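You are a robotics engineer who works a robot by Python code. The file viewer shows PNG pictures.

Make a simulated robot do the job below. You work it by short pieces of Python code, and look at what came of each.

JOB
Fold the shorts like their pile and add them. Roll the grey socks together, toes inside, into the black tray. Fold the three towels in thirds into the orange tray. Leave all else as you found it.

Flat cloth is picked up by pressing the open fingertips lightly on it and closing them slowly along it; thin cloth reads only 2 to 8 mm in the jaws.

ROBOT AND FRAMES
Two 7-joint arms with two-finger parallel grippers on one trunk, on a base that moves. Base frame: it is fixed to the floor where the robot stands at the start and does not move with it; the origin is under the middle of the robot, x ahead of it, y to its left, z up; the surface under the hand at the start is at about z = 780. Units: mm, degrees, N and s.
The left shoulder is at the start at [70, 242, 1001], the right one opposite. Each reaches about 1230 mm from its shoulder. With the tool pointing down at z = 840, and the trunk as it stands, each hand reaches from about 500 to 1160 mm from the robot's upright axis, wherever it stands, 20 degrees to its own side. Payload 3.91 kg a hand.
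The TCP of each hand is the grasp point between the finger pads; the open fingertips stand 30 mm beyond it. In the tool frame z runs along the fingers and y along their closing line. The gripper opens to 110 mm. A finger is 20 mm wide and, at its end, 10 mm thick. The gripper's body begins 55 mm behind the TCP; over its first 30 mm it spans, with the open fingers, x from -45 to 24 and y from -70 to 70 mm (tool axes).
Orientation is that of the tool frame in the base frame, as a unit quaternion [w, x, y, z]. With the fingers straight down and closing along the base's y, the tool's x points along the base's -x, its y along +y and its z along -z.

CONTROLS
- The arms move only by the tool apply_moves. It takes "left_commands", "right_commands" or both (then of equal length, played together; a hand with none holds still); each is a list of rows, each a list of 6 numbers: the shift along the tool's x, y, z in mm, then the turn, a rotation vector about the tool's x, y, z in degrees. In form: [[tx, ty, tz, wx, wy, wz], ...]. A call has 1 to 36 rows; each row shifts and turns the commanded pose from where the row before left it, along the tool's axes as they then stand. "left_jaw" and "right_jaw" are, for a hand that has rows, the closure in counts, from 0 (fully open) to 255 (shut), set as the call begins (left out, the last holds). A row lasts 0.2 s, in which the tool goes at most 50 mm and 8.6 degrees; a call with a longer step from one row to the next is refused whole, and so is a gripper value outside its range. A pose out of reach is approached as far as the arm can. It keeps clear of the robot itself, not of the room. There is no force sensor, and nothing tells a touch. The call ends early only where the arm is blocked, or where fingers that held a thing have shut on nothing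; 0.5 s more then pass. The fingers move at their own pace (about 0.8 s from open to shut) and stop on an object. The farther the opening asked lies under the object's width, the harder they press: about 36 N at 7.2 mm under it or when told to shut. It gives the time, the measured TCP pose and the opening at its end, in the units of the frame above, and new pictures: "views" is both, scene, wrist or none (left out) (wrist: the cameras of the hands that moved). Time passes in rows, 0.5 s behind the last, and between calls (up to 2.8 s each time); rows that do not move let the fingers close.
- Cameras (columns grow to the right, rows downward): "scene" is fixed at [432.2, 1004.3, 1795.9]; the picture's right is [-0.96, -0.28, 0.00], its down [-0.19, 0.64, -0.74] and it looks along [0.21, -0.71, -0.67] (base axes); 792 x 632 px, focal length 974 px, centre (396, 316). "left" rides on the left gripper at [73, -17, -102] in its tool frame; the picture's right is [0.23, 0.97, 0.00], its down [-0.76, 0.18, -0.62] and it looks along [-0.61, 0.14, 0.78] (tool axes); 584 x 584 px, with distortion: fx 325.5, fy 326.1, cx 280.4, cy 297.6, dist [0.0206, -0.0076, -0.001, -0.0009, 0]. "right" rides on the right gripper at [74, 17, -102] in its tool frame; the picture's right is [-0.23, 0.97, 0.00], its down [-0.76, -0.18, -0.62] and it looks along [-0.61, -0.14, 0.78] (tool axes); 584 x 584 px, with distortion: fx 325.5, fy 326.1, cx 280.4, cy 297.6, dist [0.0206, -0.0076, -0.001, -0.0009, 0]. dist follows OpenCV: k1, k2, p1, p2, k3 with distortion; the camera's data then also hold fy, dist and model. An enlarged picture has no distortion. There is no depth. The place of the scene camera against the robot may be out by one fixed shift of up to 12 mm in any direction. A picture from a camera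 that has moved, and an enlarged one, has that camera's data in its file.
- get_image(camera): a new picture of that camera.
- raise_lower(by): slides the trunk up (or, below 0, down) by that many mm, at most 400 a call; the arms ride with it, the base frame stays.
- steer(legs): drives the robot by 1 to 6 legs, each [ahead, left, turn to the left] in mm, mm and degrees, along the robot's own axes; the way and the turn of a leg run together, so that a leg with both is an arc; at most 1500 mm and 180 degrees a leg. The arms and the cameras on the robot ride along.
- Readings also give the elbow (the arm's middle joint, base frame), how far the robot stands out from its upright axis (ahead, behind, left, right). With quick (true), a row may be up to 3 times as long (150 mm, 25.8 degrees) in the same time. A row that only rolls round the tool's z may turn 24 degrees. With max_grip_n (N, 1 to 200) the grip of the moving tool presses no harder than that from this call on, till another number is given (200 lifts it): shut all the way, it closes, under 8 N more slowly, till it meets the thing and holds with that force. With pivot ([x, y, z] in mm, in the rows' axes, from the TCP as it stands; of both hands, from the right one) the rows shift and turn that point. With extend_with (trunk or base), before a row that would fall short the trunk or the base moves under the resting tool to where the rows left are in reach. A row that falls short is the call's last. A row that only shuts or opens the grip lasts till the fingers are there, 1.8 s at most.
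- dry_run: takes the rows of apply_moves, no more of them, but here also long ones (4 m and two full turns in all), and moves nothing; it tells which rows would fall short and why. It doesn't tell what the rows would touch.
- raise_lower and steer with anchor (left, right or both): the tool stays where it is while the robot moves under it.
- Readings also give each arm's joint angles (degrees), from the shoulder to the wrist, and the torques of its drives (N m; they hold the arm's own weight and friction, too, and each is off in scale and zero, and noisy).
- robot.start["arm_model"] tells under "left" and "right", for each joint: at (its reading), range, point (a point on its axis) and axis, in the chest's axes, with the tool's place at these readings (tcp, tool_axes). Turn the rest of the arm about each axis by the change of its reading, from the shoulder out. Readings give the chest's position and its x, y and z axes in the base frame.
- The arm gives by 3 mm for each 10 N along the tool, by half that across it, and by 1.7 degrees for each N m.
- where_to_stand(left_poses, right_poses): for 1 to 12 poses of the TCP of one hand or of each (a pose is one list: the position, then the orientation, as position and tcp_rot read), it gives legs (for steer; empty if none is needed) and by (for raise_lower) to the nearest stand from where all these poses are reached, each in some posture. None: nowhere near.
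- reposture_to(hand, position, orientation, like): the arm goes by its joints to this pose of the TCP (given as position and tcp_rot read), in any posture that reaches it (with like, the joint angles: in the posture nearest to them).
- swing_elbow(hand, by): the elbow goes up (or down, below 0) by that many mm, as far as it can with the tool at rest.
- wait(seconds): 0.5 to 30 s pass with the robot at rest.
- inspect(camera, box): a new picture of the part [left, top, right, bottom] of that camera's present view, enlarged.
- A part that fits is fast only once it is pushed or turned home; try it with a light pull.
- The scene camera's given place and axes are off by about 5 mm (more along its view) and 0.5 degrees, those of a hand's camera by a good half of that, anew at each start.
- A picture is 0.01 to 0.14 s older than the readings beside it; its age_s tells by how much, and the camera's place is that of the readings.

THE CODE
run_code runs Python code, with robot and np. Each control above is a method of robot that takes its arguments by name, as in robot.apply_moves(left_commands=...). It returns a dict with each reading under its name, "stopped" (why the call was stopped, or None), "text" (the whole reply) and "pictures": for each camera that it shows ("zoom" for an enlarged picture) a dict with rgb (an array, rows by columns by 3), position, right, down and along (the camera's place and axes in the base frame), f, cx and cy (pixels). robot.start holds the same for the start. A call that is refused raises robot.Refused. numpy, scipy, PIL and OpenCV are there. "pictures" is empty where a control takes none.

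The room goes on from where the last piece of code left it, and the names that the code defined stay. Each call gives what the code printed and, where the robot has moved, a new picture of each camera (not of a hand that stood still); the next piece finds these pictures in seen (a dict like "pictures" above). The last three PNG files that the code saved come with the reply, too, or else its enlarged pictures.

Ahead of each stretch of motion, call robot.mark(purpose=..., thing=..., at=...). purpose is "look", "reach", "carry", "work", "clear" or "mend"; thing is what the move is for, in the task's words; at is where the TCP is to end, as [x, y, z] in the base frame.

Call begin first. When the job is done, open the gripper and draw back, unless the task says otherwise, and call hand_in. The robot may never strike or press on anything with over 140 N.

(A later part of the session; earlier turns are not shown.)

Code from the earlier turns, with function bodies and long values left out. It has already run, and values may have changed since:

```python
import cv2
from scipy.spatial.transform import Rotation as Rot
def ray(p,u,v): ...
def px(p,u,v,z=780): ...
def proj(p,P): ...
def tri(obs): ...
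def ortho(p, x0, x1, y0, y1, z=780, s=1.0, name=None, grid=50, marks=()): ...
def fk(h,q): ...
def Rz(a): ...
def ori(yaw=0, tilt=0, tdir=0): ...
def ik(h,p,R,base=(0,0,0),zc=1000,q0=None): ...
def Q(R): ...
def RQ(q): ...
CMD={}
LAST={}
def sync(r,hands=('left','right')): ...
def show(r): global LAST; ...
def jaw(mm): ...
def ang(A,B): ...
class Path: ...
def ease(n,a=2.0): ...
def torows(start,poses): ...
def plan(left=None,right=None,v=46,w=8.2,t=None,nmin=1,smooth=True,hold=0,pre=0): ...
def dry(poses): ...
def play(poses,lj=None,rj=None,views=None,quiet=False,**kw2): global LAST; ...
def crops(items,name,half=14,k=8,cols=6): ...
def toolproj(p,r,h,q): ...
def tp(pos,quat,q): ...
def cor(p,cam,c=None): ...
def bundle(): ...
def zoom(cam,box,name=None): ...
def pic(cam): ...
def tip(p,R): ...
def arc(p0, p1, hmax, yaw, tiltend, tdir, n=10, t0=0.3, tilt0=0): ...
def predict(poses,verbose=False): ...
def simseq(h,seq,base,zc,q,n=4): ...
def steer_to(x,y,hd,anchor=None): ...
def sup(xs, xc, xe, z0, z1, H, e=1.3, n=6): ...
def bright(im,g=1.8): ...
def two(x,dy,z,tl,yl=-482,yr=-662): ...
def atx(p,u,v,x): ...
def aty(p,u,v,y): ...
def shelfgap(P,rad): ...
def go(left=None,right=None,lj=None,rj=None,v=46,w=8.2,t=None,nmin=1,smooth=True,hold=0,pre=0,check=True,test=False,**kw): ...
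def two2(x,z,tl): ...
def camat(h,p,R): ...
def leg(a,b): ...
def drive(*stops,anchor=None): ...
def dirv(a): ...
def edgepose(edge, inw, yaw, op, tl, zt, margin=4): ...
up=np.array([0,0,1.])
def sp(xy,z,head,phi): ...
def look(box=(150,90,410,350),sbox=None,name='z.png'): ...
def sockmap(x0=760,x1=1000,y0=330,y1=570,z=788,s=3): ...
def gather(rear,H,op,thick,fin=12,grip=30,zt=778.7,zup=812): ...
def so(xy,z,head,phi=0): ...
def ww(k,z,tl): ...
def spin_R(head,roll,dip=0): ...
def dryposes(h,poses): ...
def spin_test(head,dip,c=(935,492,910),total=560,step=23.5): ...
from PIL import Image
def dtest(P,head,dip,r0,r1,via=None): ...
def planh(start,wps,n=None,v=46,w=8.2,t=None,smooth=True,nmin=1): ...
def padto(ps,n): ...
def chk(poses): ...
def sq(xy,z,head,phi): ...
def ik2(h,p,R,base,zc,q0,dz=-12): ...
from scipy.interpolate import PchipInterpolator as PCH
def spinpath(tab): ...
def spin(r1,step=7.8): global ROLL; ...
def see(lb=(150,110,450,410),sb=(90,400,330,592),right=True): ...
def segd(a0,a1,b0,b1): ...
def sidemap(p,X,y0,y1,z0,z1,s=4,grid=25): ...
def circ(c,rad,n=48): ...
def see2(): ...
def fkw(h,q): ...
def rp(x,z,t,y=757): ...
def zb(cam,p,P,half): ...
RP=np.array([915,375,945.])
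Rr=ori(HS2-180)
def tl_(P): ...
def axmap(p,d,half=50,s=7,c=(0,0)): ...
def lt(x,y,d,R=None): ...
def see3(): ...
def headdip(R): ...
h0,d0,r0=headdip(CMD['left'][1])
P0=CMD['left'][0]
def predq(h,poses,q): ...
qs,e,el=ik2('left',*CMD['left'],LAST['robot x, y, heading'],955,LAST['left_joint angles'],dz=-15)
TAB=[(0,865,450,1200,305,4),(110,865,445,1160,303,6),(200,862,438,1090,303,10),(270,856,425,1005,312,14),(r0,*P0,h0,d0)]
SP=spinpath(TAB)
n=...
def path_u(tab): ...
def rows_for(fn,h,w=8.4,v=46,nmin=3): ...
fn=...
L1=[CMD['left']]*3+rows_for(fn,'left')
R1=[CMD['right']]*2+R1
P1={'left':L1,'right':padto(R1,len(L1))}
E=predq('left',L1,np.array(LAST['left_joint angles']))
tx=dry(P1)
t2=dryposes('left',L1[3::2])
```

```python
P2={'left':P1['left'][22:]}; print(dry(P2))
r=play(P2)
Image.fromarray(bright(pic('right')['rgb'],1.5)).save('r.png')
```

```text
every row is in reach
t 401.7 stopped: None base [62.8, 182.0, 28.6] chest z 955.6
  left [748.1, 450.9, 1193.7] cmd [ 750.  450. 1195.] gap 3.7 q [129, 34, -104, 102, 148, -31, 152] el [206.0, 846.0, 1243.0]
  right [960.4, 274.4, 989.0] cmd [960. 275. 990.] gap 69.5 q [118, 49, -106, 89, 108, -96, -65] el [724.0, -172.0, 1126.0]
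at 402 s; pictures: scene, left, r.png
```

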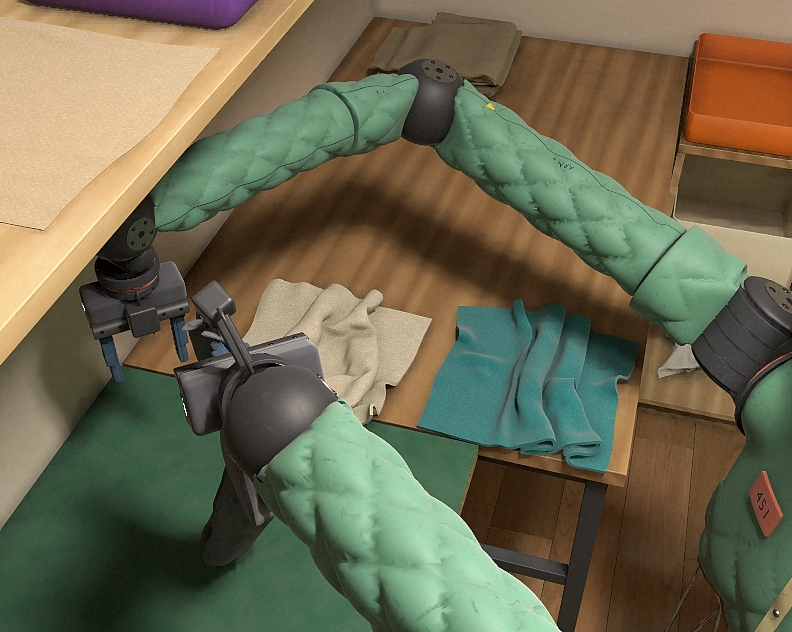

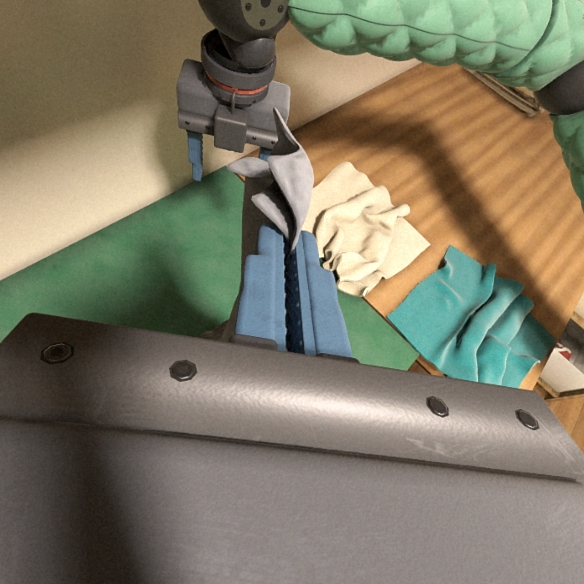

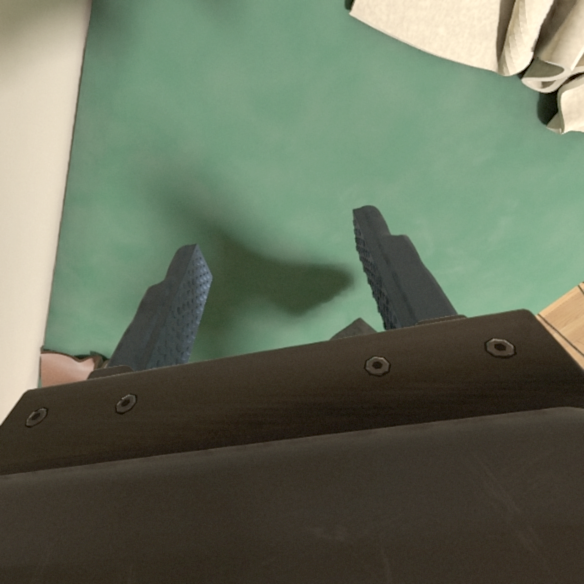

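```python
a=zoom('left',[190,90,400,300]); b=zoom('scene',[130,400,350,576]); c=zoom('scene',[150,270,290,382])
Image.fromarray(np.hstack([bright(a['rgb'],1.3),cv2.resize(bright(c['rgb'],1.5),(732,584))])).save('z.png'); Image.fromarray(bright(b['rgb'],2.5)).save('o1.png')
```

```text
at 403 s; pictures: z.png, o1.png
```

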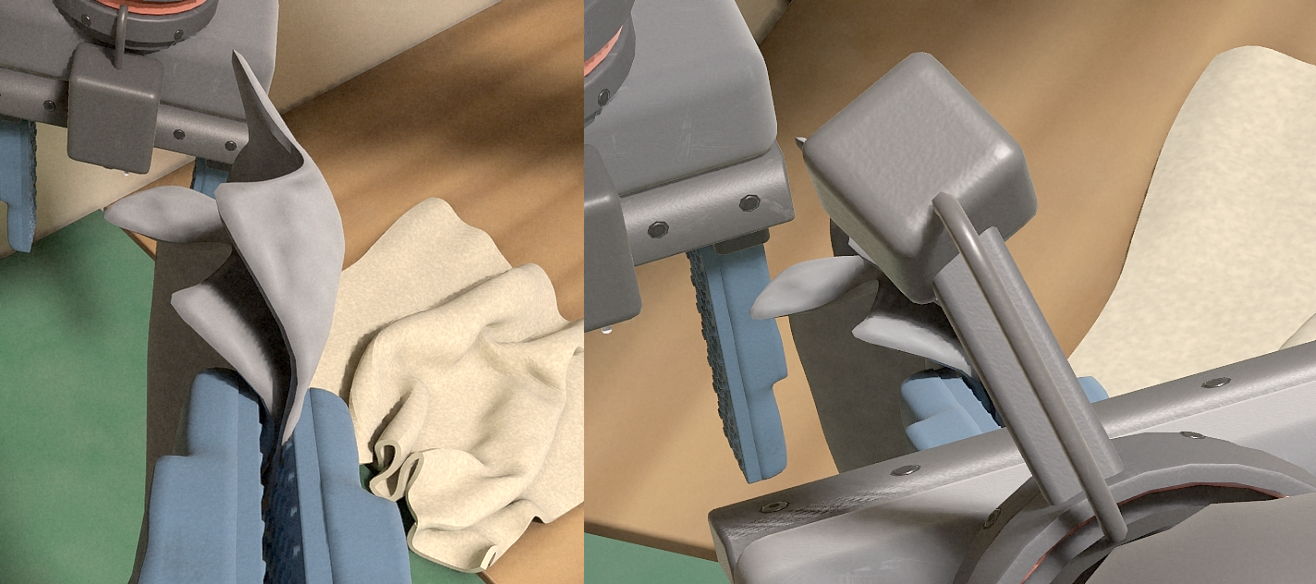

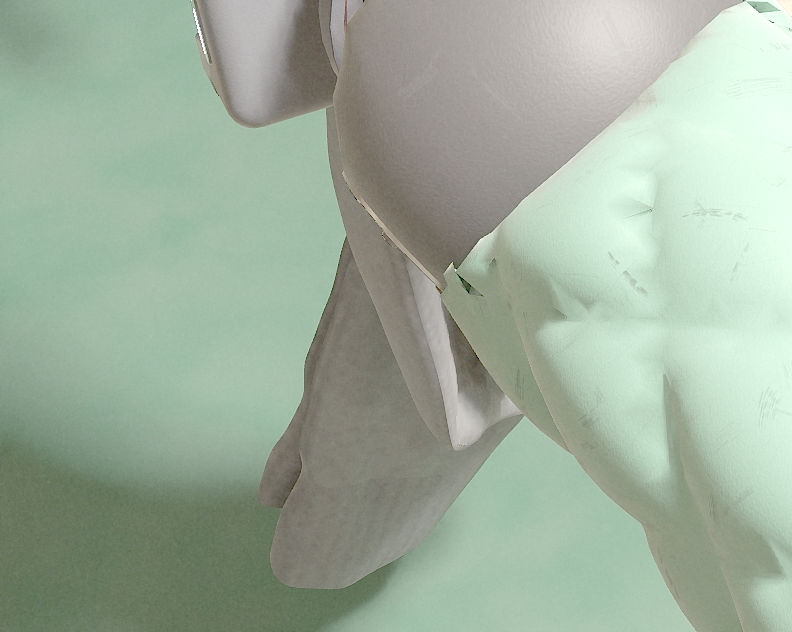

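```python
H3=302; PLa=np.array([675,470,1192.]); RLa=spin_R(H3,60,8)
Cc=PLa+61*RLa[:,2]+20*RLa[:,0]; print(Cc)
def rr(ptip,phi,H=H3): return tip(ptip,ori(H-180,phi,H+90))
Rp=rr(Cc,55)[1]
RW=[(np.array([850,265,1060.]),ori(128,18,H3+90)),(np.array([720,285,1180.]),ori(124,40,H3+90)),rr(Cc-85*Rp[:,2],55)]
P1=plan(left=[(PLa,RLa)],right=RW)
o=chk(P1)
for k in range(0,len(P1['right']),2):
    p,R=P1['right'][k]; print(p.round(),'wrist',(p-190*R[:,2]).round(),'el',o['right'][k,:3].round(),o['right'][k,4:].round().astype(int))
# later poses
RLb=spin_R(H3,-68,4)
print(dryposes('left',[(PLa,RLa),(PLa-45*RLa[:,2],RLa),(PLa-45*RLa[:,2],spin_R(H3,0,6)),(PLa-45*RLa[:,2],RLb),(PLa+45*RLa[:,2],RLb)]))
print(dryposes('right',RW+[rr(Cc,55),rr(Cc,85),rr(Cc,112)]))
```

```text
[ 693.05937088  408.4137823  1193.41312153]
left 13 rows max 7.1 5.9
right 13 rows max 43.0 5.9
 pred left elbow y 847.0 927.0 x max 216.0 z min 1050.0 err 0.0 end q [102, 43, -75, 111, 138, -30, 92] end el [ 210.  927. 1050.]
 pred right elbow y -260.0 -175.0 x max 728.0 z min 1118.0 err 0.0 end q [142, 45, -91, 124, 88, -86, -13] end el [ 636. -190. 1269.]
every row is in reach
[951. 273. 995.] wrist [ 947.  271. 1185.] el [ 728. -175. 1118.] [ 118   50 -106   91  108  -95  -64]
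[ 888.  266. 1033.] wrist [ 856.  246. 1219.] el [ 705. -222. 1126.] [ 123   54 -104  103  104  -91  -54]
[ 822.  266. 1083.] wrist [ 760.  227. 1259.] el [ 683. -252. 1139.] [ 128   57 -101  113  100  -88  -44]
[ 761.  275. 1143.] wrist [ 674.  220. 1302.] el [ 666. -260. 1162.] [133  57 -98 119  96 -87 -35]
[ 701.  292. 1195.] wrist [ 592.  223. 1335.] el [ 653. -253. 1194.] [137  55 -95 123  93 -86 -27]
[ 642.  332. 1240.] wrist [ 517.  254. 1359.] el [ 643. -216. 1241.] [141  49 -92 124  90 -86 -18]
[ 613.  358. 1259.] wrist [ 481.  276. 1368.] el [ 636. -190. 1269.] [142  45 -91 124  88 -86 -13]
left hand would fall short: row 4, 5 (row 4: joint 5, 7 at its end (1 is at the shoulder); short by 1.0 mm and 23.0 degrees; another posture of the arm reaches the last pose; with extend_with the robot looks for a place from which the rows are in reach)
every row is in reach
at 403 s; pictures: scene
```

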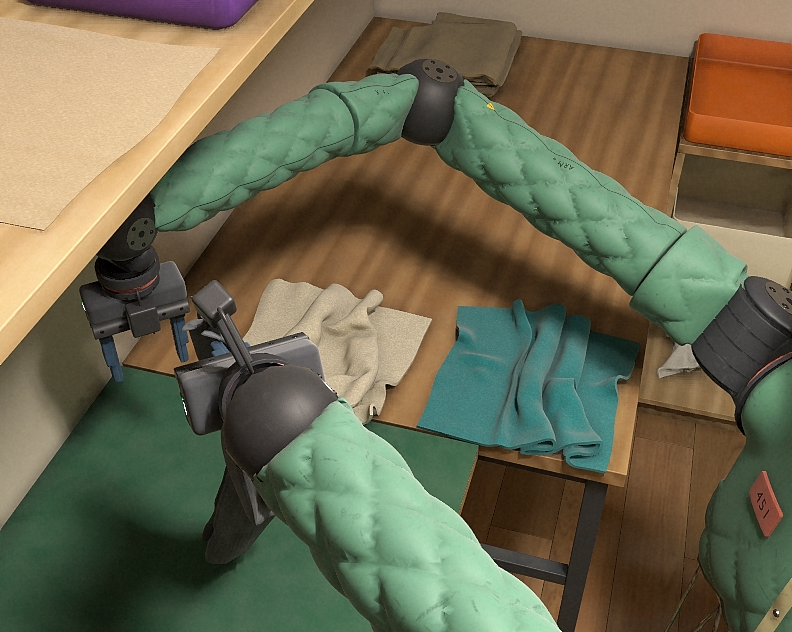

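```python
robot.mark(purpose='mend',thing='grey socks',at=[750,450,1195])
r=robot.raise_lower(by=290,anchor='both'); 
keep={h:CMD[h] for h in CMD}; sync(r); show(r)
P1=plan(left=[(PLa,RLa)],right=RW)
o=chk(P1)
for k in range(0,len(P1['right']),2):
    p,R=P1['right'][k]; print(p.round(),'wrist',(p-190*R[:,2]).round(),'el',o['right'][k,:3].round(),o['right'][k,4:].round().astype(int))
print(dryposes('left',[(PLa,RLa),(PLa-45*RLa[:,2],RLa),(PLa-45*RLa[:,2],spin_R(H3,0,6))]+[(PLa-45*RLa[:,2],spin_R(H3,k,4)) for k in(-40,-60,-70,-80,-90)]))
print(dryposes('right',RW+[rr(Cc,55),rr(Cc,85),rr(Cc,112)]))
```

```text
t 408.1 stopped: None base [62.8, 182.0, 28.6] chest z 1243.9
  left [747.7, 451.5, 1192.7] cmd [ 747.7  451.5 1192.7] gap 3.7 q [114, 35, -115, 113, 140, -11, 142] el [252.0, 881.0, 1421.0]
  right [960.5, 275.2, 988.6] cmd [960.5 275.2 988.6] gap 69.5 q [102, 51, -113, 95, 96, -75, -62] el [749.0, -172.0, 1308.0]
left 13 rows max 6.8 5.9
right 13 rows max 43.1 5.9
 pred left elbow y 886.0 941.0 x max 259.0 z min 1150.0 err 0.0 end q [76, 46, -76, 119, 127, -22, 77] end el [ 188.  939. 1150.]
 pred right elbow y -279.0 -120.0 x max 769.0 z min 1300.0 err 18.4 end q [99, 46, -77, 143, 56, -99, -2] end el [ 769. -120. 1308.]
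right hand would fall short: row 11, 12 (row 11: joint 4 at its end (1 is at the shoulder); short by 20.0 mm and 2.0 degrees; the last pose is in reach with the trunk moved by -50.0 mm; with extend_with the robot looks for a place from which the rows are in reach)
[951. 274. 994.] wrist [ 948.  271. 1184.] el [ 754. -176. 1300.] [ 102   52 -114   96   96  -75  -61]
[ 889.  266. 1032.] wrist [ 857.  246. 1219.] el [ 729. -229. 1311.] [ 106   57 -113  110   87  -71  -48]
[ 822.  266. 1083.] wrist [ 761.  227. 1259.] el [ 708. -267. 1320.] [ 110   62 -111  123   77  -71  -34]
[ 761.  275. 1142.] wrist [ 674.  220. 1302.] el [ 697. -279. 1335.] [ 113   63 -108  133   69  -73  -22]
[ 701.  292. 1195.] wrist [ 593.  223. 1335.] el [ 700. -265. 1359.] [ 117   61 -104  141   64  -77  -11]
[ 642.  332. 1240.] wrist [ 517.  254. 1359.] el [ 731. -194. 1373.] [113  53 -94 143  61 -86  -1]
[ 613.  358. 1259.] wrist [ 481.  276. 1368.] el [ 769. -120. 1308.] [ 99  46 -77 143  56 -99  -2]
left hand would fall short: row 7, 8 (row 7: joint 5, 7 at its end (1 is at the shoulder); short by 1.0 mm and 9.0 degrees; another posture of the arm reaches the last pose; with extend_with the robot looks for a place from which the rows are in reach)
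right hand would fall short: row 3 (row 3: joint 4 at its end (1 is at the shoulder); short by 48.0 mm and 5.0 degrees; another posture of the arm reaches the last pose; with extend_with the robot looks for a place from which the rows are in reach)
at 408 s; pictures: scene
```

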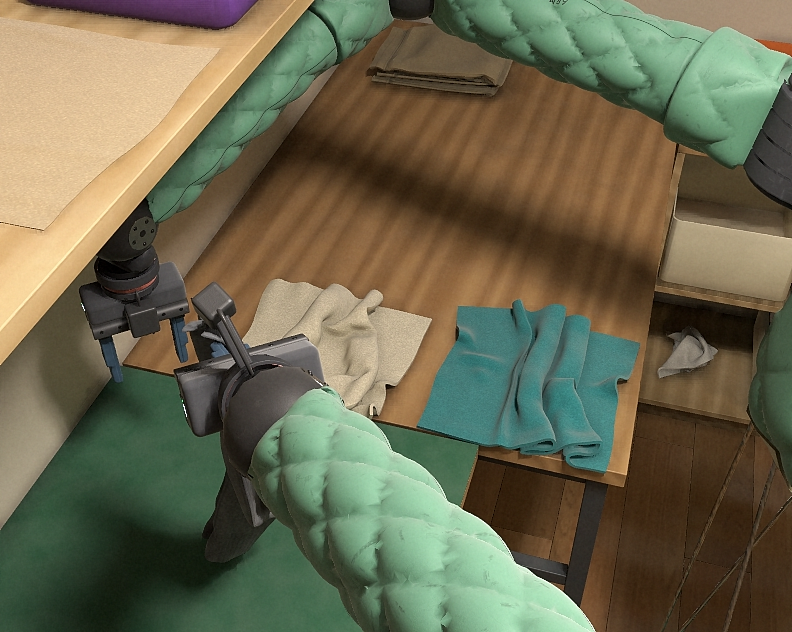

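```python
robot.mark(purpose='mend',thing='grey socks',at=[750,450,1195])
r=steer_to(-50,175,26,anchor='both')
print(shelfgap(np.array(LAST['right_elbow']),63))
PLa=np.array([690,465,1192.]); RLa=spin_R(H3,62,8); Cc=PLa+61*RLa[:,2]+20*RLa[:,0]
Rp=rr(Cc,58)[1]
RW=[(np.array([850,270,1050.]),ori(128,20,H3+90)),(np.array([725,295,1160.]),ori(124,42,H3+90)),rr(Cc-75*Rp[:,2],58)]
P1=plan(left=[(PLa,RLa)],right=RW)
o=chk(P1)
for k in range(0,len(P1['right']),2):
    p,R=P1['right'][k]; print(p.round(),'wrist',(p-190*R[:,2]).round(),'el',o['right'][k,:3].round(),o['right'][k,4:].round().astype(int),round(shelfgap(o['right'][k,:3],63)),round(shelfgap(np.array([p-190*R[:,2],p-110*R[:,2]+80*R[:,0],p-100*R[:,2]+50*R[:,1],p-100*R[:,2]-50*R[:,1]]),48)))
print(dryposes('left',[(PLa,RLa),(PLa-45*RLa[:,2],RLa),(PLa-45*RLa[:,2],spin_R(H3,0,6))]+[(PLa-45*RLa[:,2],spin_R(H3,k,4)) for k in(-40,-60,-70,-80,-90)]))
print(dryposes('right',RW+[rr(Cc,58),rr(Cc,85),rr(Cc,112)]))
```

```text
t 411.3 stopped: None base [-50.9, 173.6, 26.2] chest z 1247.4
  left [748.7, 451.7, 1193.1] cmd [ 748.7  451.7 1193.1] gap 3.7 q [107, 31, -109, 98, 140, -18, 138] el [215.0, 851.0, 1376.9]
  right [960.8, 275.9, 988.2] cmd [960.8 275.9 988.2] gap 69.5 q [98, 41, -110, 74, 100, -77, -75] el [650.0, -117.0, 1295.0]
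[1010.0, 270.0, 580.0, 660.0]
93.87165775401073
left 12 rows max 6.0 6.7
right 12 rows max 44.4 7.0
 pred left elbow y 853.0 893.0 x max 224.0 z min 1132.0 err 0.0 end q [74, 37, -72, 103, 130, -28, 69] end el [ 174.  889. 1132.]
 pred right elbow y -271.0 -122.0 x max 654.0 z min 1286.0 err 0.0 end q [112, 51, -100, 134, 48, -75, -5] end el [ 608. -216. 1373.]
every row is in reach
[951. 275. 993.] wrist [ 946.  271. 1183.] el [ 654. -122. 1286.] [  98   42 -110   75   99  -76  -74] 97 113
[ 883.  270. 1029.] wrist [ 845.  246. 1213.] el [ 630. -197. 1305.] [ 102   50 -110   94   89  -68  -58] 103 83
[ 812.  273. 1079.] wrist [ 741.  228. 1249.] el [ 606. -249. 1316.] [ 105   56 -109  110   76  -64  -42] 114 68
[ 748.  288. 1138.] wrist [ 650.  226. 1289.] el [ 593. -270. 1328.] [ 108   58 -106  121   65  -65  -28] 116 79
[ 688.  313. 1194.] wrist [ 568.  237. 1321.] el [ 594. -262. 1345.] [ 110   57 -103  129   55  -69  -16] 105 105
[ 639.  350. 1242.] wrist [ 504.  266. 1346.] el [ 606. -224. 1369.] [ 112   52 -100  134   49  -74   -6] 79 126
left hand would fall short: row 7, 8 (row 7: joint 5, 7 at its end (1 is at the shoulder); short by 2.0 mm and 8.0 degrees; another posture of the arm reaches the last pose; with extend_with the robot looks for a place from which the rows are in reach)
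every row is in reach
at 412 s; pictures: scene
```

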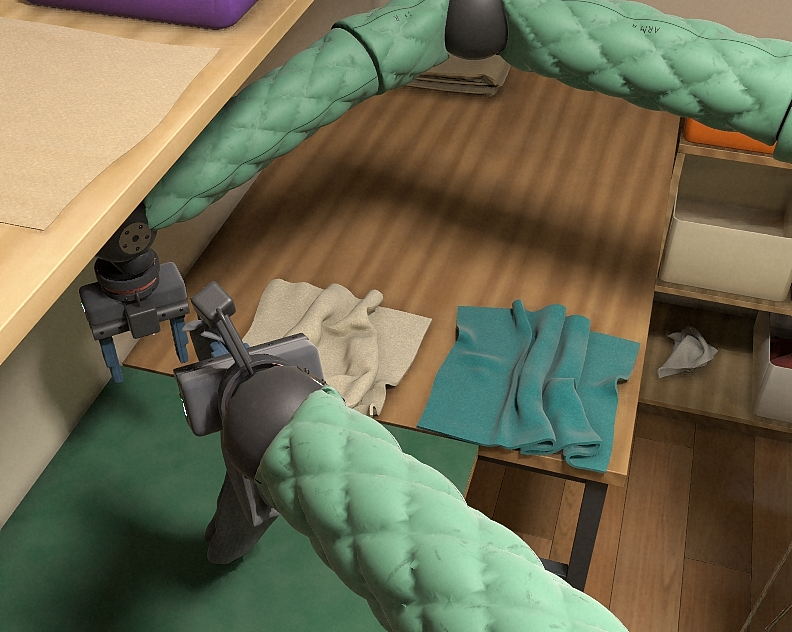

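```python
robot.mark(purpose='mend',thing='grey socks',at=P1['right'][-1][0].round().tolist())
r=play(P1,rj=56)
pl=pic('left'); pr=pic('right')
a=zoom('left',[170,80,430,340]); b=zoom('right',[110,60,470,420])
Image.fromarray(np.hstack([bright(a['rgb'],1.4),bright(b['rgb'],1.5)])).save('z.png')
```

```text
t 415.3 stopped: None base [-50.8, 173.6, 26.2] chest z 1247.9
  left [688.8, 465.2, 1192.2] cmd [ 690.  465. 1192.] gap 3.7 q [74, 38, -72, 104, 128, -28, 70] el [164.0, 888.0, 1137.0]
  right [630.8, 357.0, 1249.2] cmd [ 632.2  356.1 1248.5] gap 57.5 q [114, 51, -101, 135, 47, -75, -3] el [601.0, -218.0, 1390.0]
at 416 s; pictures: scene, right, left, z.png
```

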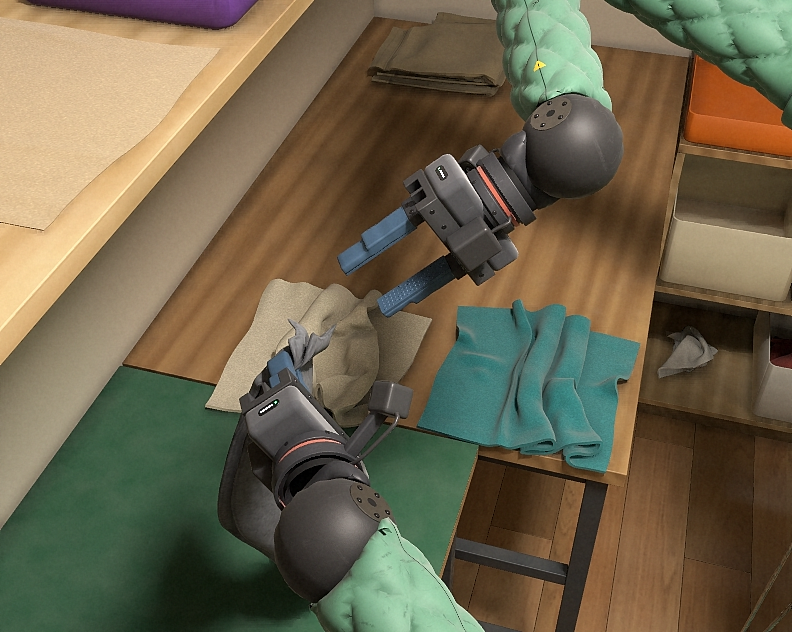

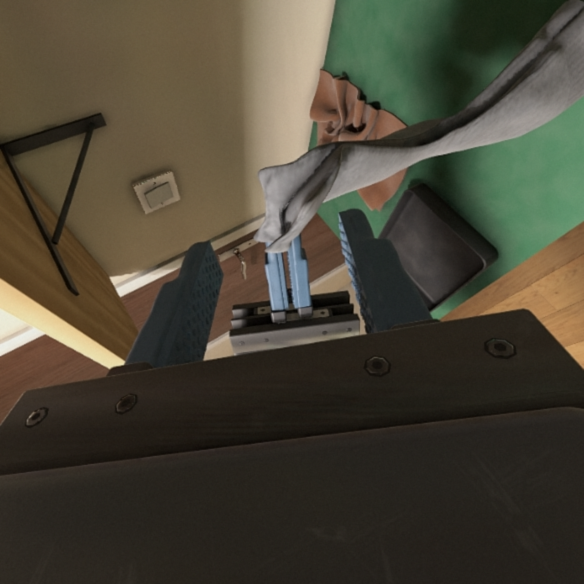

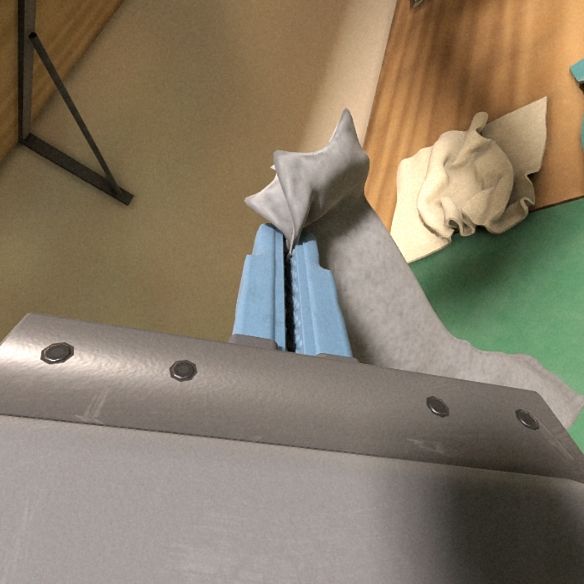

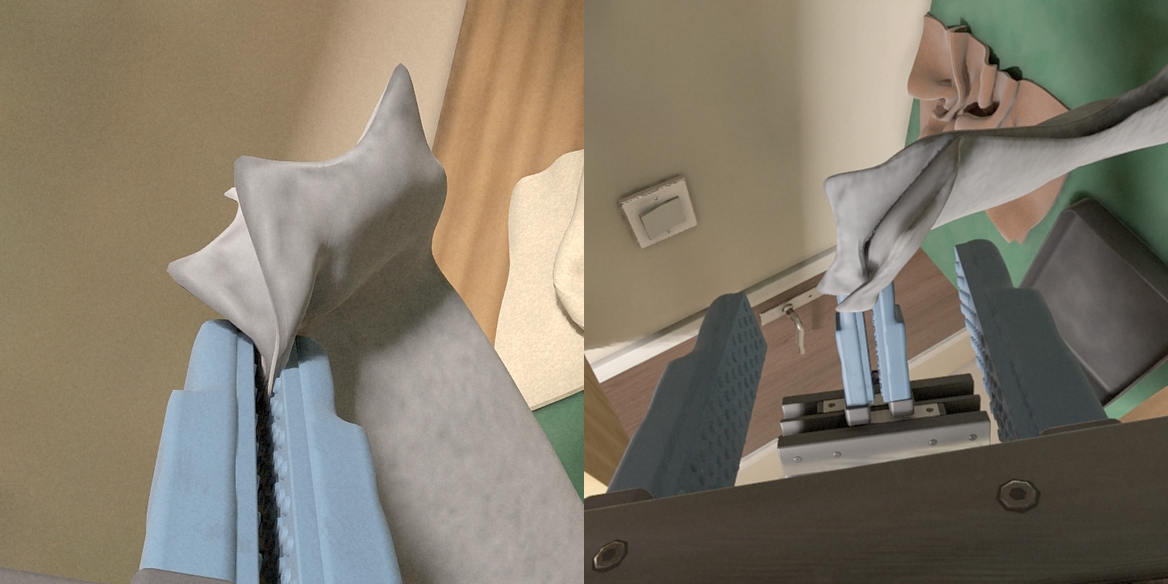

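```python
Pl=np.array(LAST['left_position']); RL=RQ(LAST['left_tcp_rot'])
EH=dirv(H3); ER=dirv(H3-90)
def hl(P): d=np.array(P)-Pl; return np.array([d@EH,d@ER,d[2]]).round(1)   # along, right, up
for nm,u1,u2 in [('in near',(238,160),(253,306)),('in far',(401,65),(371,138)),('out near',(168,266),(236,290)),('out far',(228,192),(244,180)),('in notch',(335,160),(290,250))]:
    P_,e=tri([(a,*u1),(b,*u2)]); print(nm,P_.round(),hl(P_),np.round(e,1))
b2=zoom('right',[230,110,380,260]); c=zoom('scene',[260,300,360,380])
Image.fromarray(np.hstack([bright(b2['rgb'],1.5),cv2.resize(bright(c['rgb'],1.5),(732,584))])).save('z.png')
Image.fromarray(bright(zoom('right',[300,0,583,283])['rgb'],1.5)).save('r.png')
```

```text
in near [ 681.  423. 1219.] [31.2 29.1 26.4] [0.6 0.6]
in far [ 684.  360. 1182.] [86.2 59.6 -9.7] [4.9 4.9]
out near [ 698.  436. 1216.] [29.6  7.8 23.9] [0.1 0.1]
out far [ 716.  396. 1202.] [72.8 13.8 10. ] [0.3 0.3]
in notch [ 684.  404. 1200.] [48.9 36.6  7.5] [1.6 1.6]
at 418 s; pictures: z.png, r.png
```

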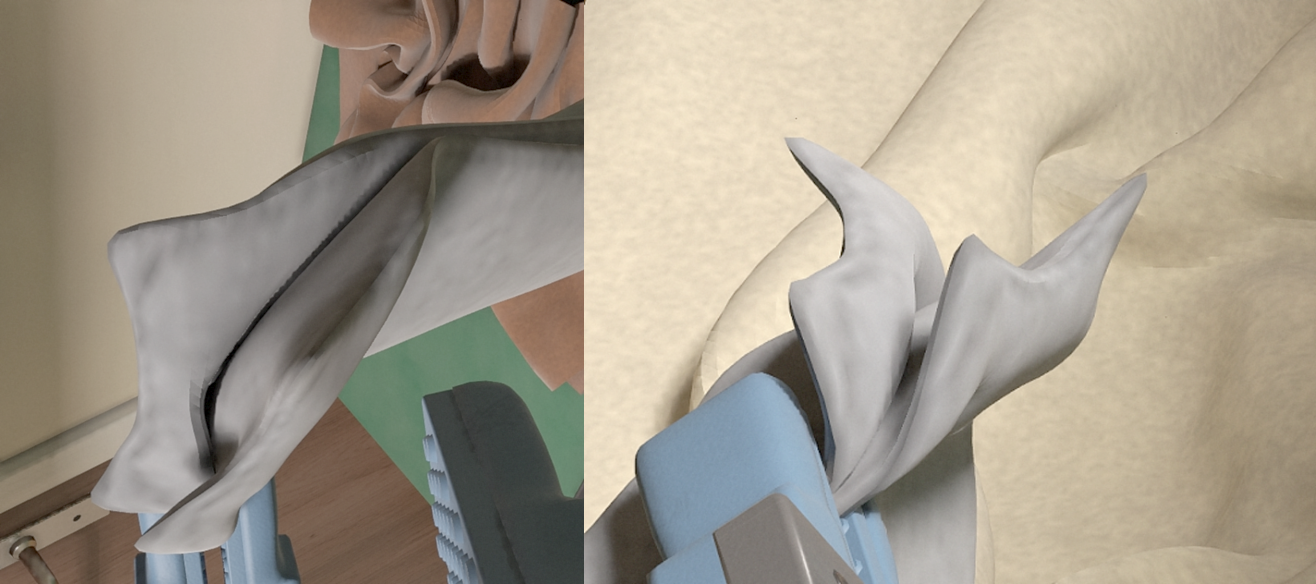

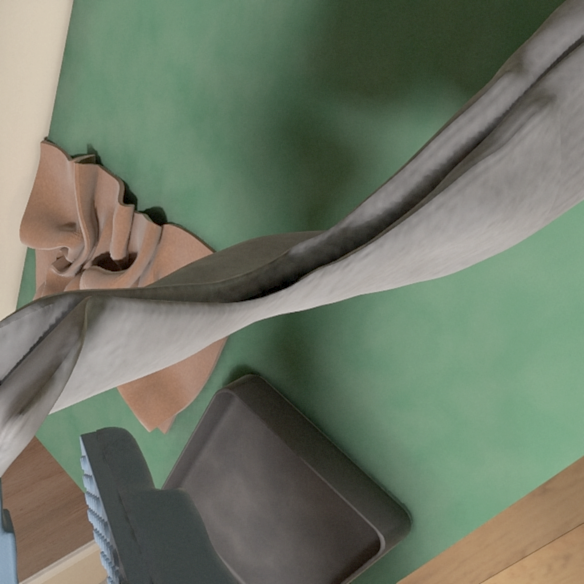

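```python
def W3(al,ri,u): return Pl+al*EH+ri*ER+u*up
Ct=W3(54,12,-11)
Rq=ori(H3-180,48,H3+90); Rq=Rq@Rot.from_rotvec(np.radians([0,-12,0])).as_matrix(); print('z along',Rq[:,2]@EH)
robot.mark(purpose='mend',thing='grey socks',at=tip(Ct,Rq)[0].round().tolist())
r=go(right=[tip(Ct-48*Rq[:,2],Rq),tip(Ct,Rq)],v=16,check=False)
a=zoom('left',[170,80,430,340]); b=zoom('right',[150,100,430,380]); c=zoom('scene',[250,280,370,376])
Image.fromarray(np.hstack([bright(a['rgb'],1.4),bright(b['rgb'],1.5)])).save('z.png'); Image.fromarray(bright(c['rgb'],1.5)).save('o1.png')
```

```text
z along -0.20791169081775926
t 420.8 stopped: None base [-50.8, 173.6, 26.2] chest z 1247.6
  left [688.6, 465.1, 1192.6] cmd [ 690.  465. 1192.] gap 3.7 q [74, 38, -72, 104, 128, -28, 70] el [164.0, 888.0, 1136.0]
  right [690.8, 396.4, 1200.7] cmd [ 692.1  396.2 1200.8] gap 57.5 q [109, 51, -102, 124, 58, -58, -15] el [610.0, -213.0, 1362.0]
at 421 s; pictures: scene, right, z.png, o1.png
```

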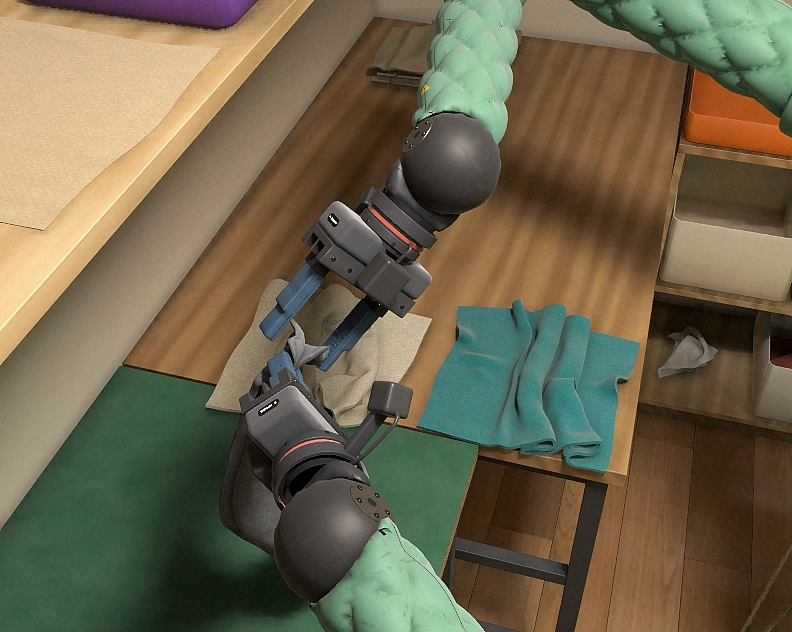

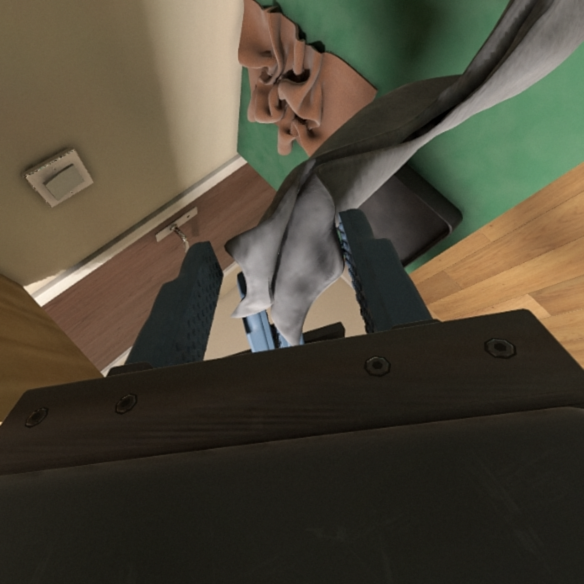

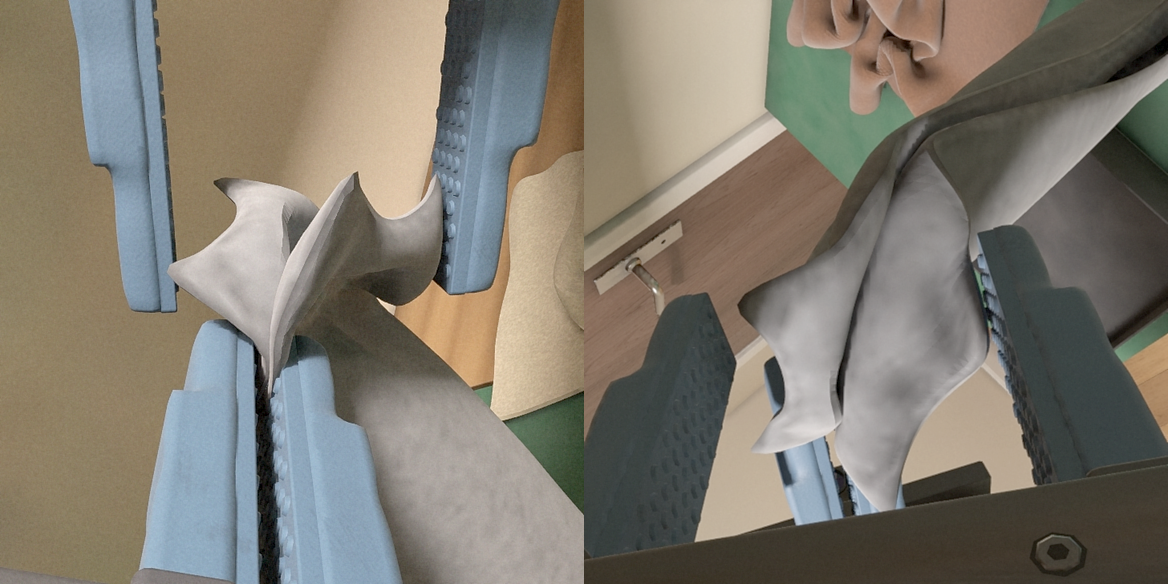

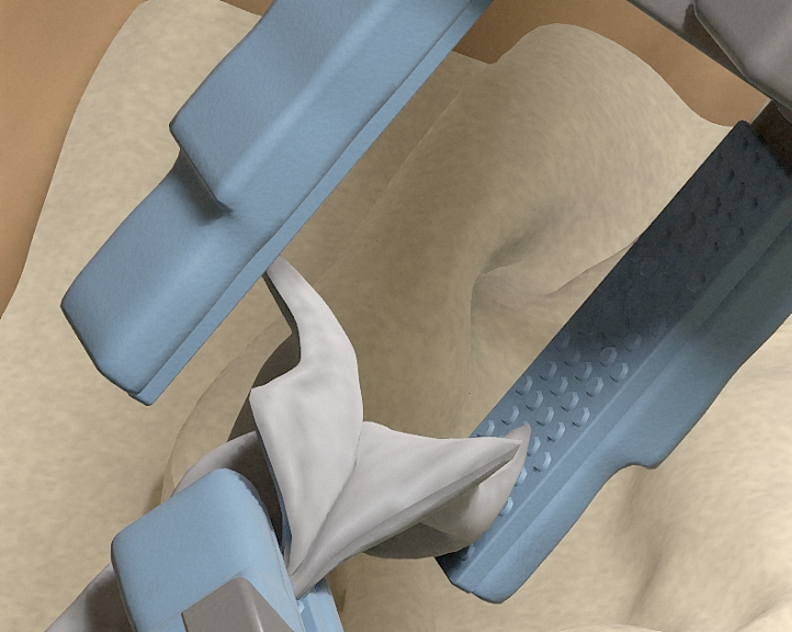

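```python
r=go(right=[tip(Ct+3*Rq[:,2]-2*ER+2*up,Rq)],rj=0,nmin=3,hold=2,check=False,max_grip_n=30)
a=zoom('left',[170,80,430,340]); b=zoom('right',[150,100,430,380]); c=zoom('scene',[250,280,370,376])
Image.fromarray(np.hstack([bright(a['rgb'],1.4),bright(b['rgb'],1.5)])).save('z.png'); Image.fromarray(bright(c['rgb'],1.5)).save('o1.png')
```

```text
t 425.9 stopped: None base [-50.8, 173.6, 26.2] chest z 1247.6
  left [688.5, 465.6, 1192.4] cmd [ 690.  465. 1192.] gap 3.7 q [74, 38, -72, 104, 128, -28, 70] el [164.0, 888.0, 1136.0]
  right [694.3, 399.5, 1202.1] cmd [ 695.3  398.9 1200.9] gap 5.1 q [109, 50, -102, 123, 58, -57, -16] el [611.0, -211.0, 1361.0]
at 426 s; pictures: scene, right, z.png, o1.png
```

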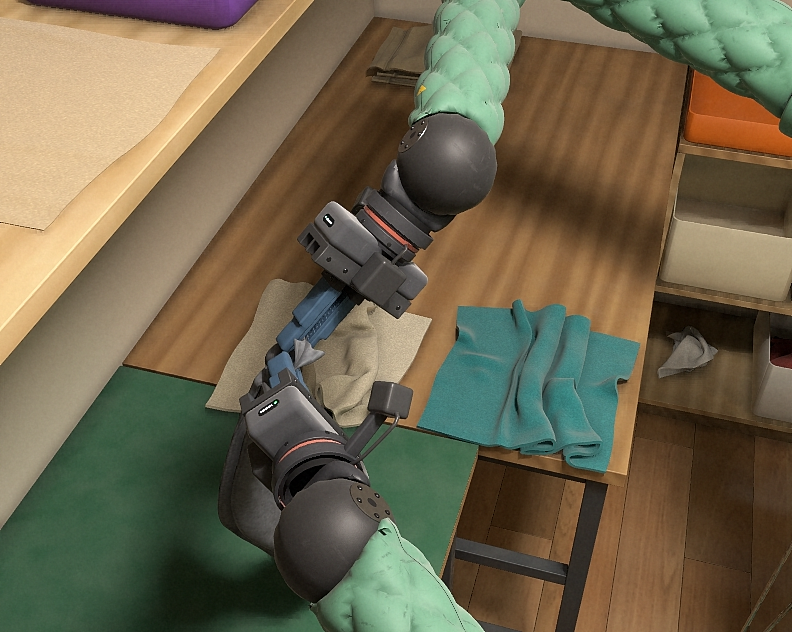

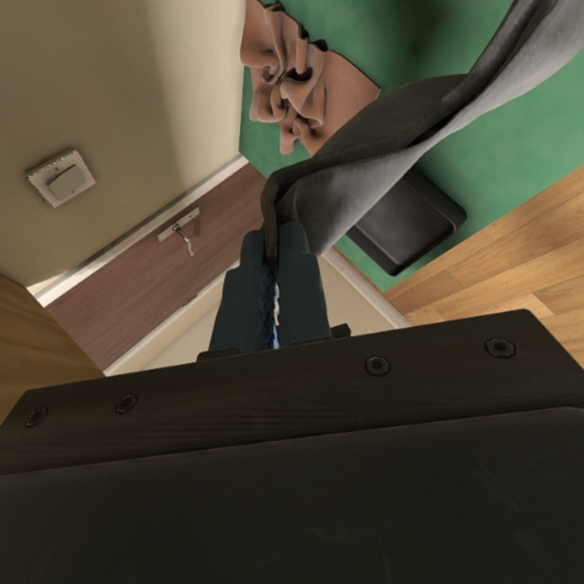

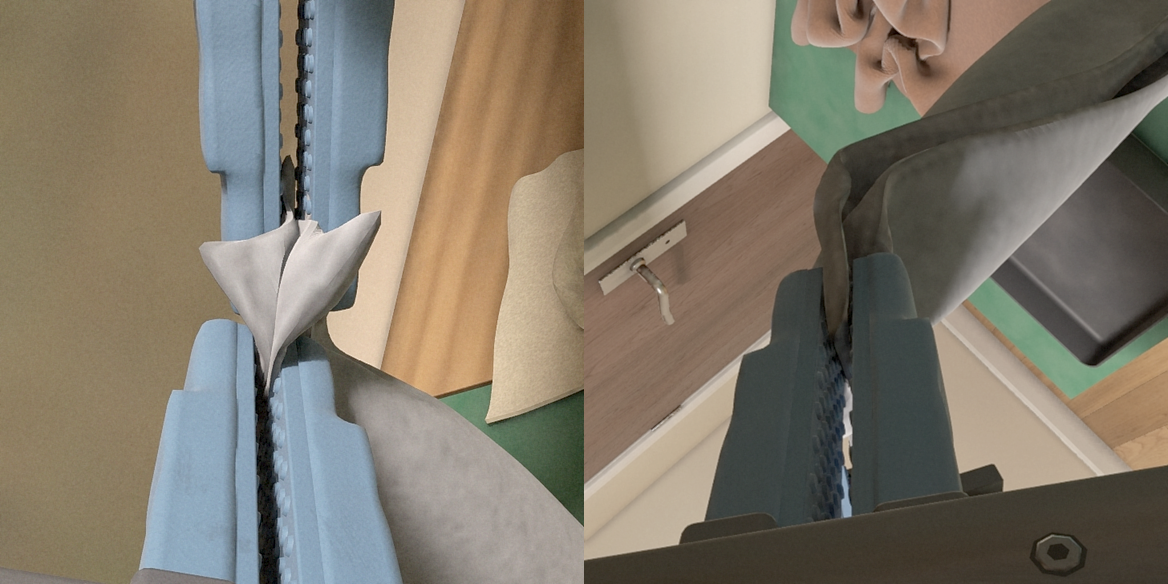

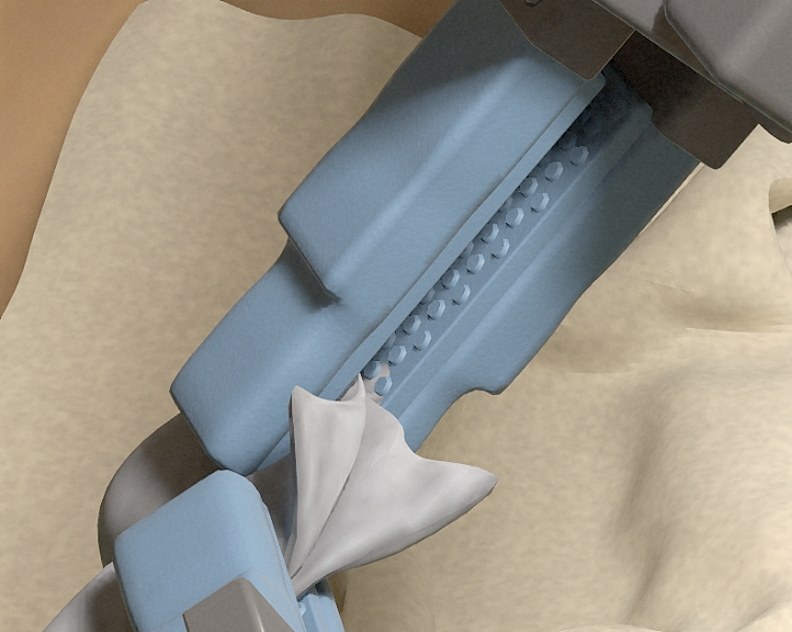

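```python
Tr=CMD['right'][0]+30*CMD['right'][1][:,2]; print(Tr)
Sl=Tr-20*ER-4*up   # slot centre on the sock's middle line
Lq=Sl-EH*(30+72)
P0=CMD['left'][0]
fn=path_u([(0,*P0,H3,8,62),(.22,*(P0-28*EH+3*up),H3,7,52),(.6,*(Lq+[0,0,4]),H3,5,-12),(1,*Lq,H3,3,-68)])
L1=[CMD['left']]*2+rows_for(fn,'left')
R1=[CMD['right']]*5+planh(CMD['right'],[rr(Tr,78),rr(Tr,108)],nmin=len(L1)-6); n=max(len(L1),len(R1))
P1={'left':padto(L1,n),'right':padto(R1,n)}
o=chk(P1)
robot.mark(purpose='mend',thing='grey socks',at=Lq.round().tolist())
r=play(P1,lj=44)
pl=pic('left'); pr=pic('right')
a=zoom('left',[130,60,450,380]); b=zoom('right',[130,60,450,380]); c=zoom('scene',[210,270,410,430])
Image.fromarray(np.hstack([bright(a['rgb'],1.4),bright(b['rgb'],1.5)])).save('z.png'); Image.fromarray(bright(c['rgb'],1.5)).save('o1.png')
```

```text
[ 710.45398211  415.79077092 1181.23647451]
left 28 rows max 6.2 8.4
right 28 rows max 1.8 3.1
 pred left elbow y 888.0 917.0 x max 174.0 z min 1127.0 err 0.0 end q [80, 43, -84, 103, 163, -25, 168] end el [ 135.  916. 1176.]
 pred right elbow y -207.0 -168.0 x max 645.0 z min 1234.0 err 0.0 end q [91, 47, -107, 127, -30, -81, 17] end el [ 645. -168. 1234.]
every row is in reach
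t 434.1 stopped: None base [-50.8, 173.6, 26.2] chest z 1243.7
  left [671.1, 513.4, 1177.7] cmd [ 673.4  512.9 1177.2] gap 43.7 q [79, 44, -81, 104, 158, -25, 172] el [124.0, 915.0, 1170.0]
  right [684.9, 401.7, 1172.1] cmd [ 686.3  400.7 1172. ] gap 4.8 q [92, 47, -108, 128, -31, -82, 18] el [639.0, -169.0, 1245.0]
at 434 s; pictures: scene, right, left, z.png, o1.png
```

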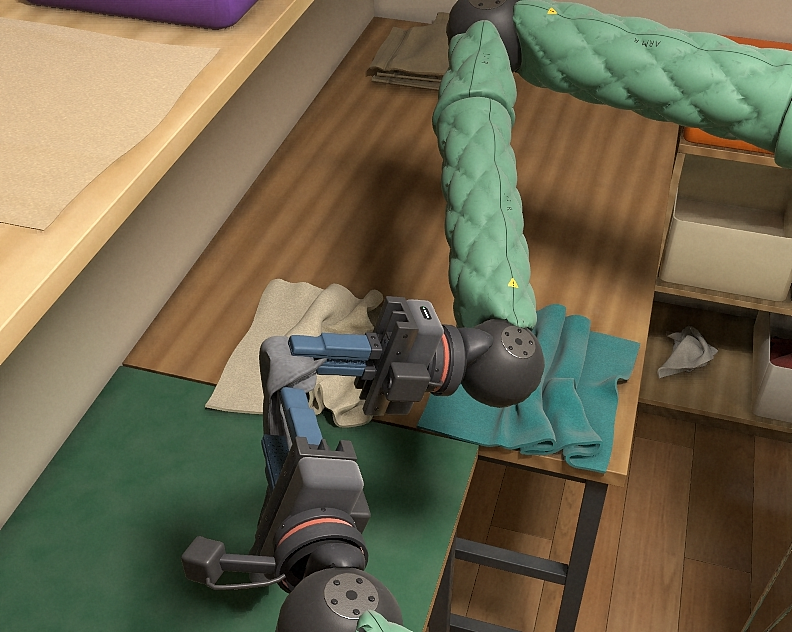

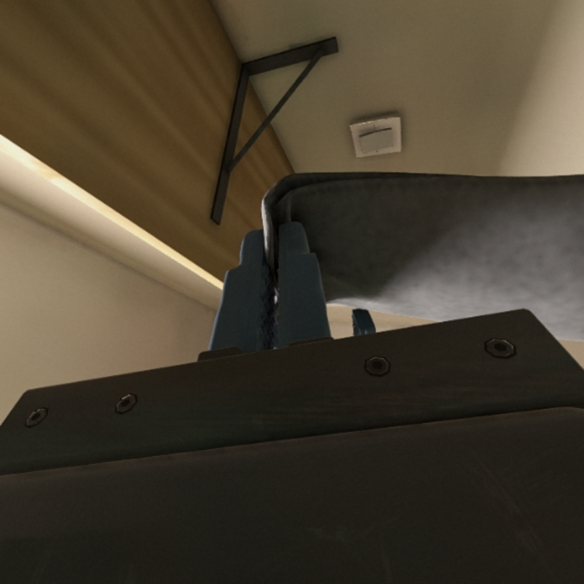

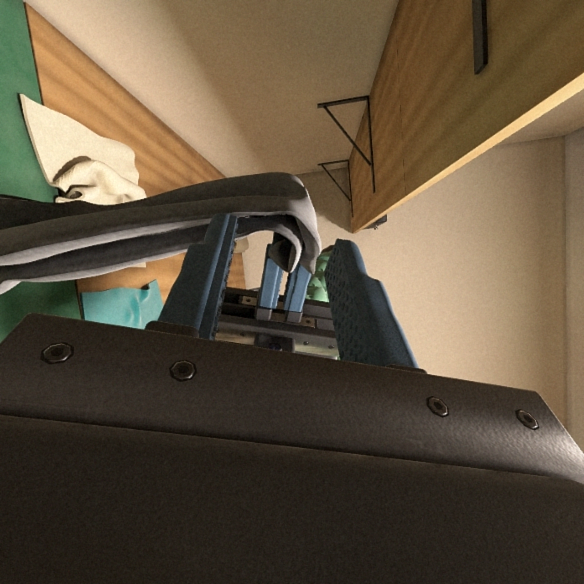

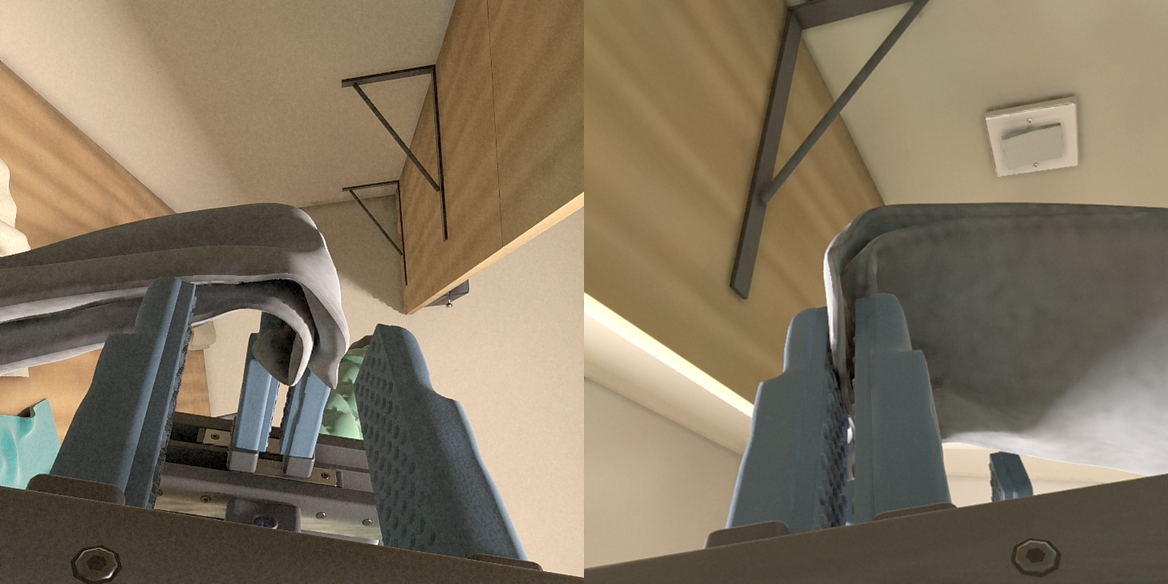

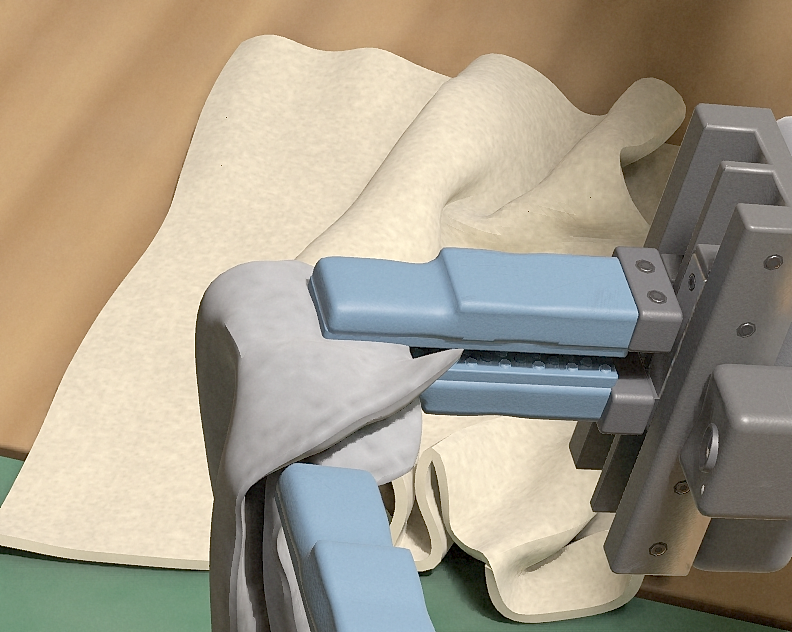

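```python
Tm=np.array(LAST['right_position'])+30*RQ(LAST['right_tcp_rot'])[:,2]; print(Tm)
def axmap2(p,O,al,half=60,s=5):
    n=2*half*s; rs=-half+(np.arange(n)+.5)/s; us=half-20-(np.arange(n)+.5)/s
    Rr_,U=np.meshgrid(rs,us); P=O+Rr_[...,None]*ER+U[...,None]*up+al*EH
    uv=proj(p,P).astype(np.float32); im=bright(cv2.remap(np.ascontiguousarray(p['rgb']),uv[...,0],uv[...,1],cv2.INTER_CUBIC),1.5).copy(); ov=im.copy()
    for k in range(-80,61,10):
        r_=int((half-20-k)*s); c_=int((k+half)*s)
        cv2.line(ov,(0,r_),(n,r_),(255,255,255),1); cv2.line(ov,(c_,0),(c_,n),(255,255,255),1)
    im=cv2.addWeighted(im,.75,ov,.25,0)
    for k in range(-80,61,10):
        r_=int((half-20-k)*s); c_=int((k+half)*s)
        cv2.putText(im,str(k),(2,r_+4),0,.4,(255,255,0),1); cv2.putText(im,str(k),(c_-8,12),0,.4,(255,255,0),1)
    return im
a=zoom('left',[0,100,400,500]); 
Image.fromarray(np.hstack([axmap2(a,Tm,-42),axmap2(c,Tm,-42)])).save('o1.png')
a1=zoom('left',[130,60,450,380])
for nm,u1,u2 in [('outer corner',(333,300),(243,490)),('inner corner',(292,290),(268,480)),('outer horn',(331,388),(463,352)),('inner horn',(290,385),(412,470))]:
    P_,e=tri([(a1,*u1),(c,*u2)]); d=P_-Tm; print(nm,np.round([d@EH,d@ER,d[2]],1),np.round(e,1))
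```

```text
[ 709.13339553  416.78462689 1181.33019895]
outer corner [-59.1 -23.7   9.7] [1.5 1.5]
inner corner [-43.9 -18.5  -2.6] [0.7 0.7]
outer horn [-22.6  31.1   4.4] [0.6 0.6]
inner horn [-44.2  13.8  -7.7] [0.8 0.8]
at 434 s; pictures: o1.png
```

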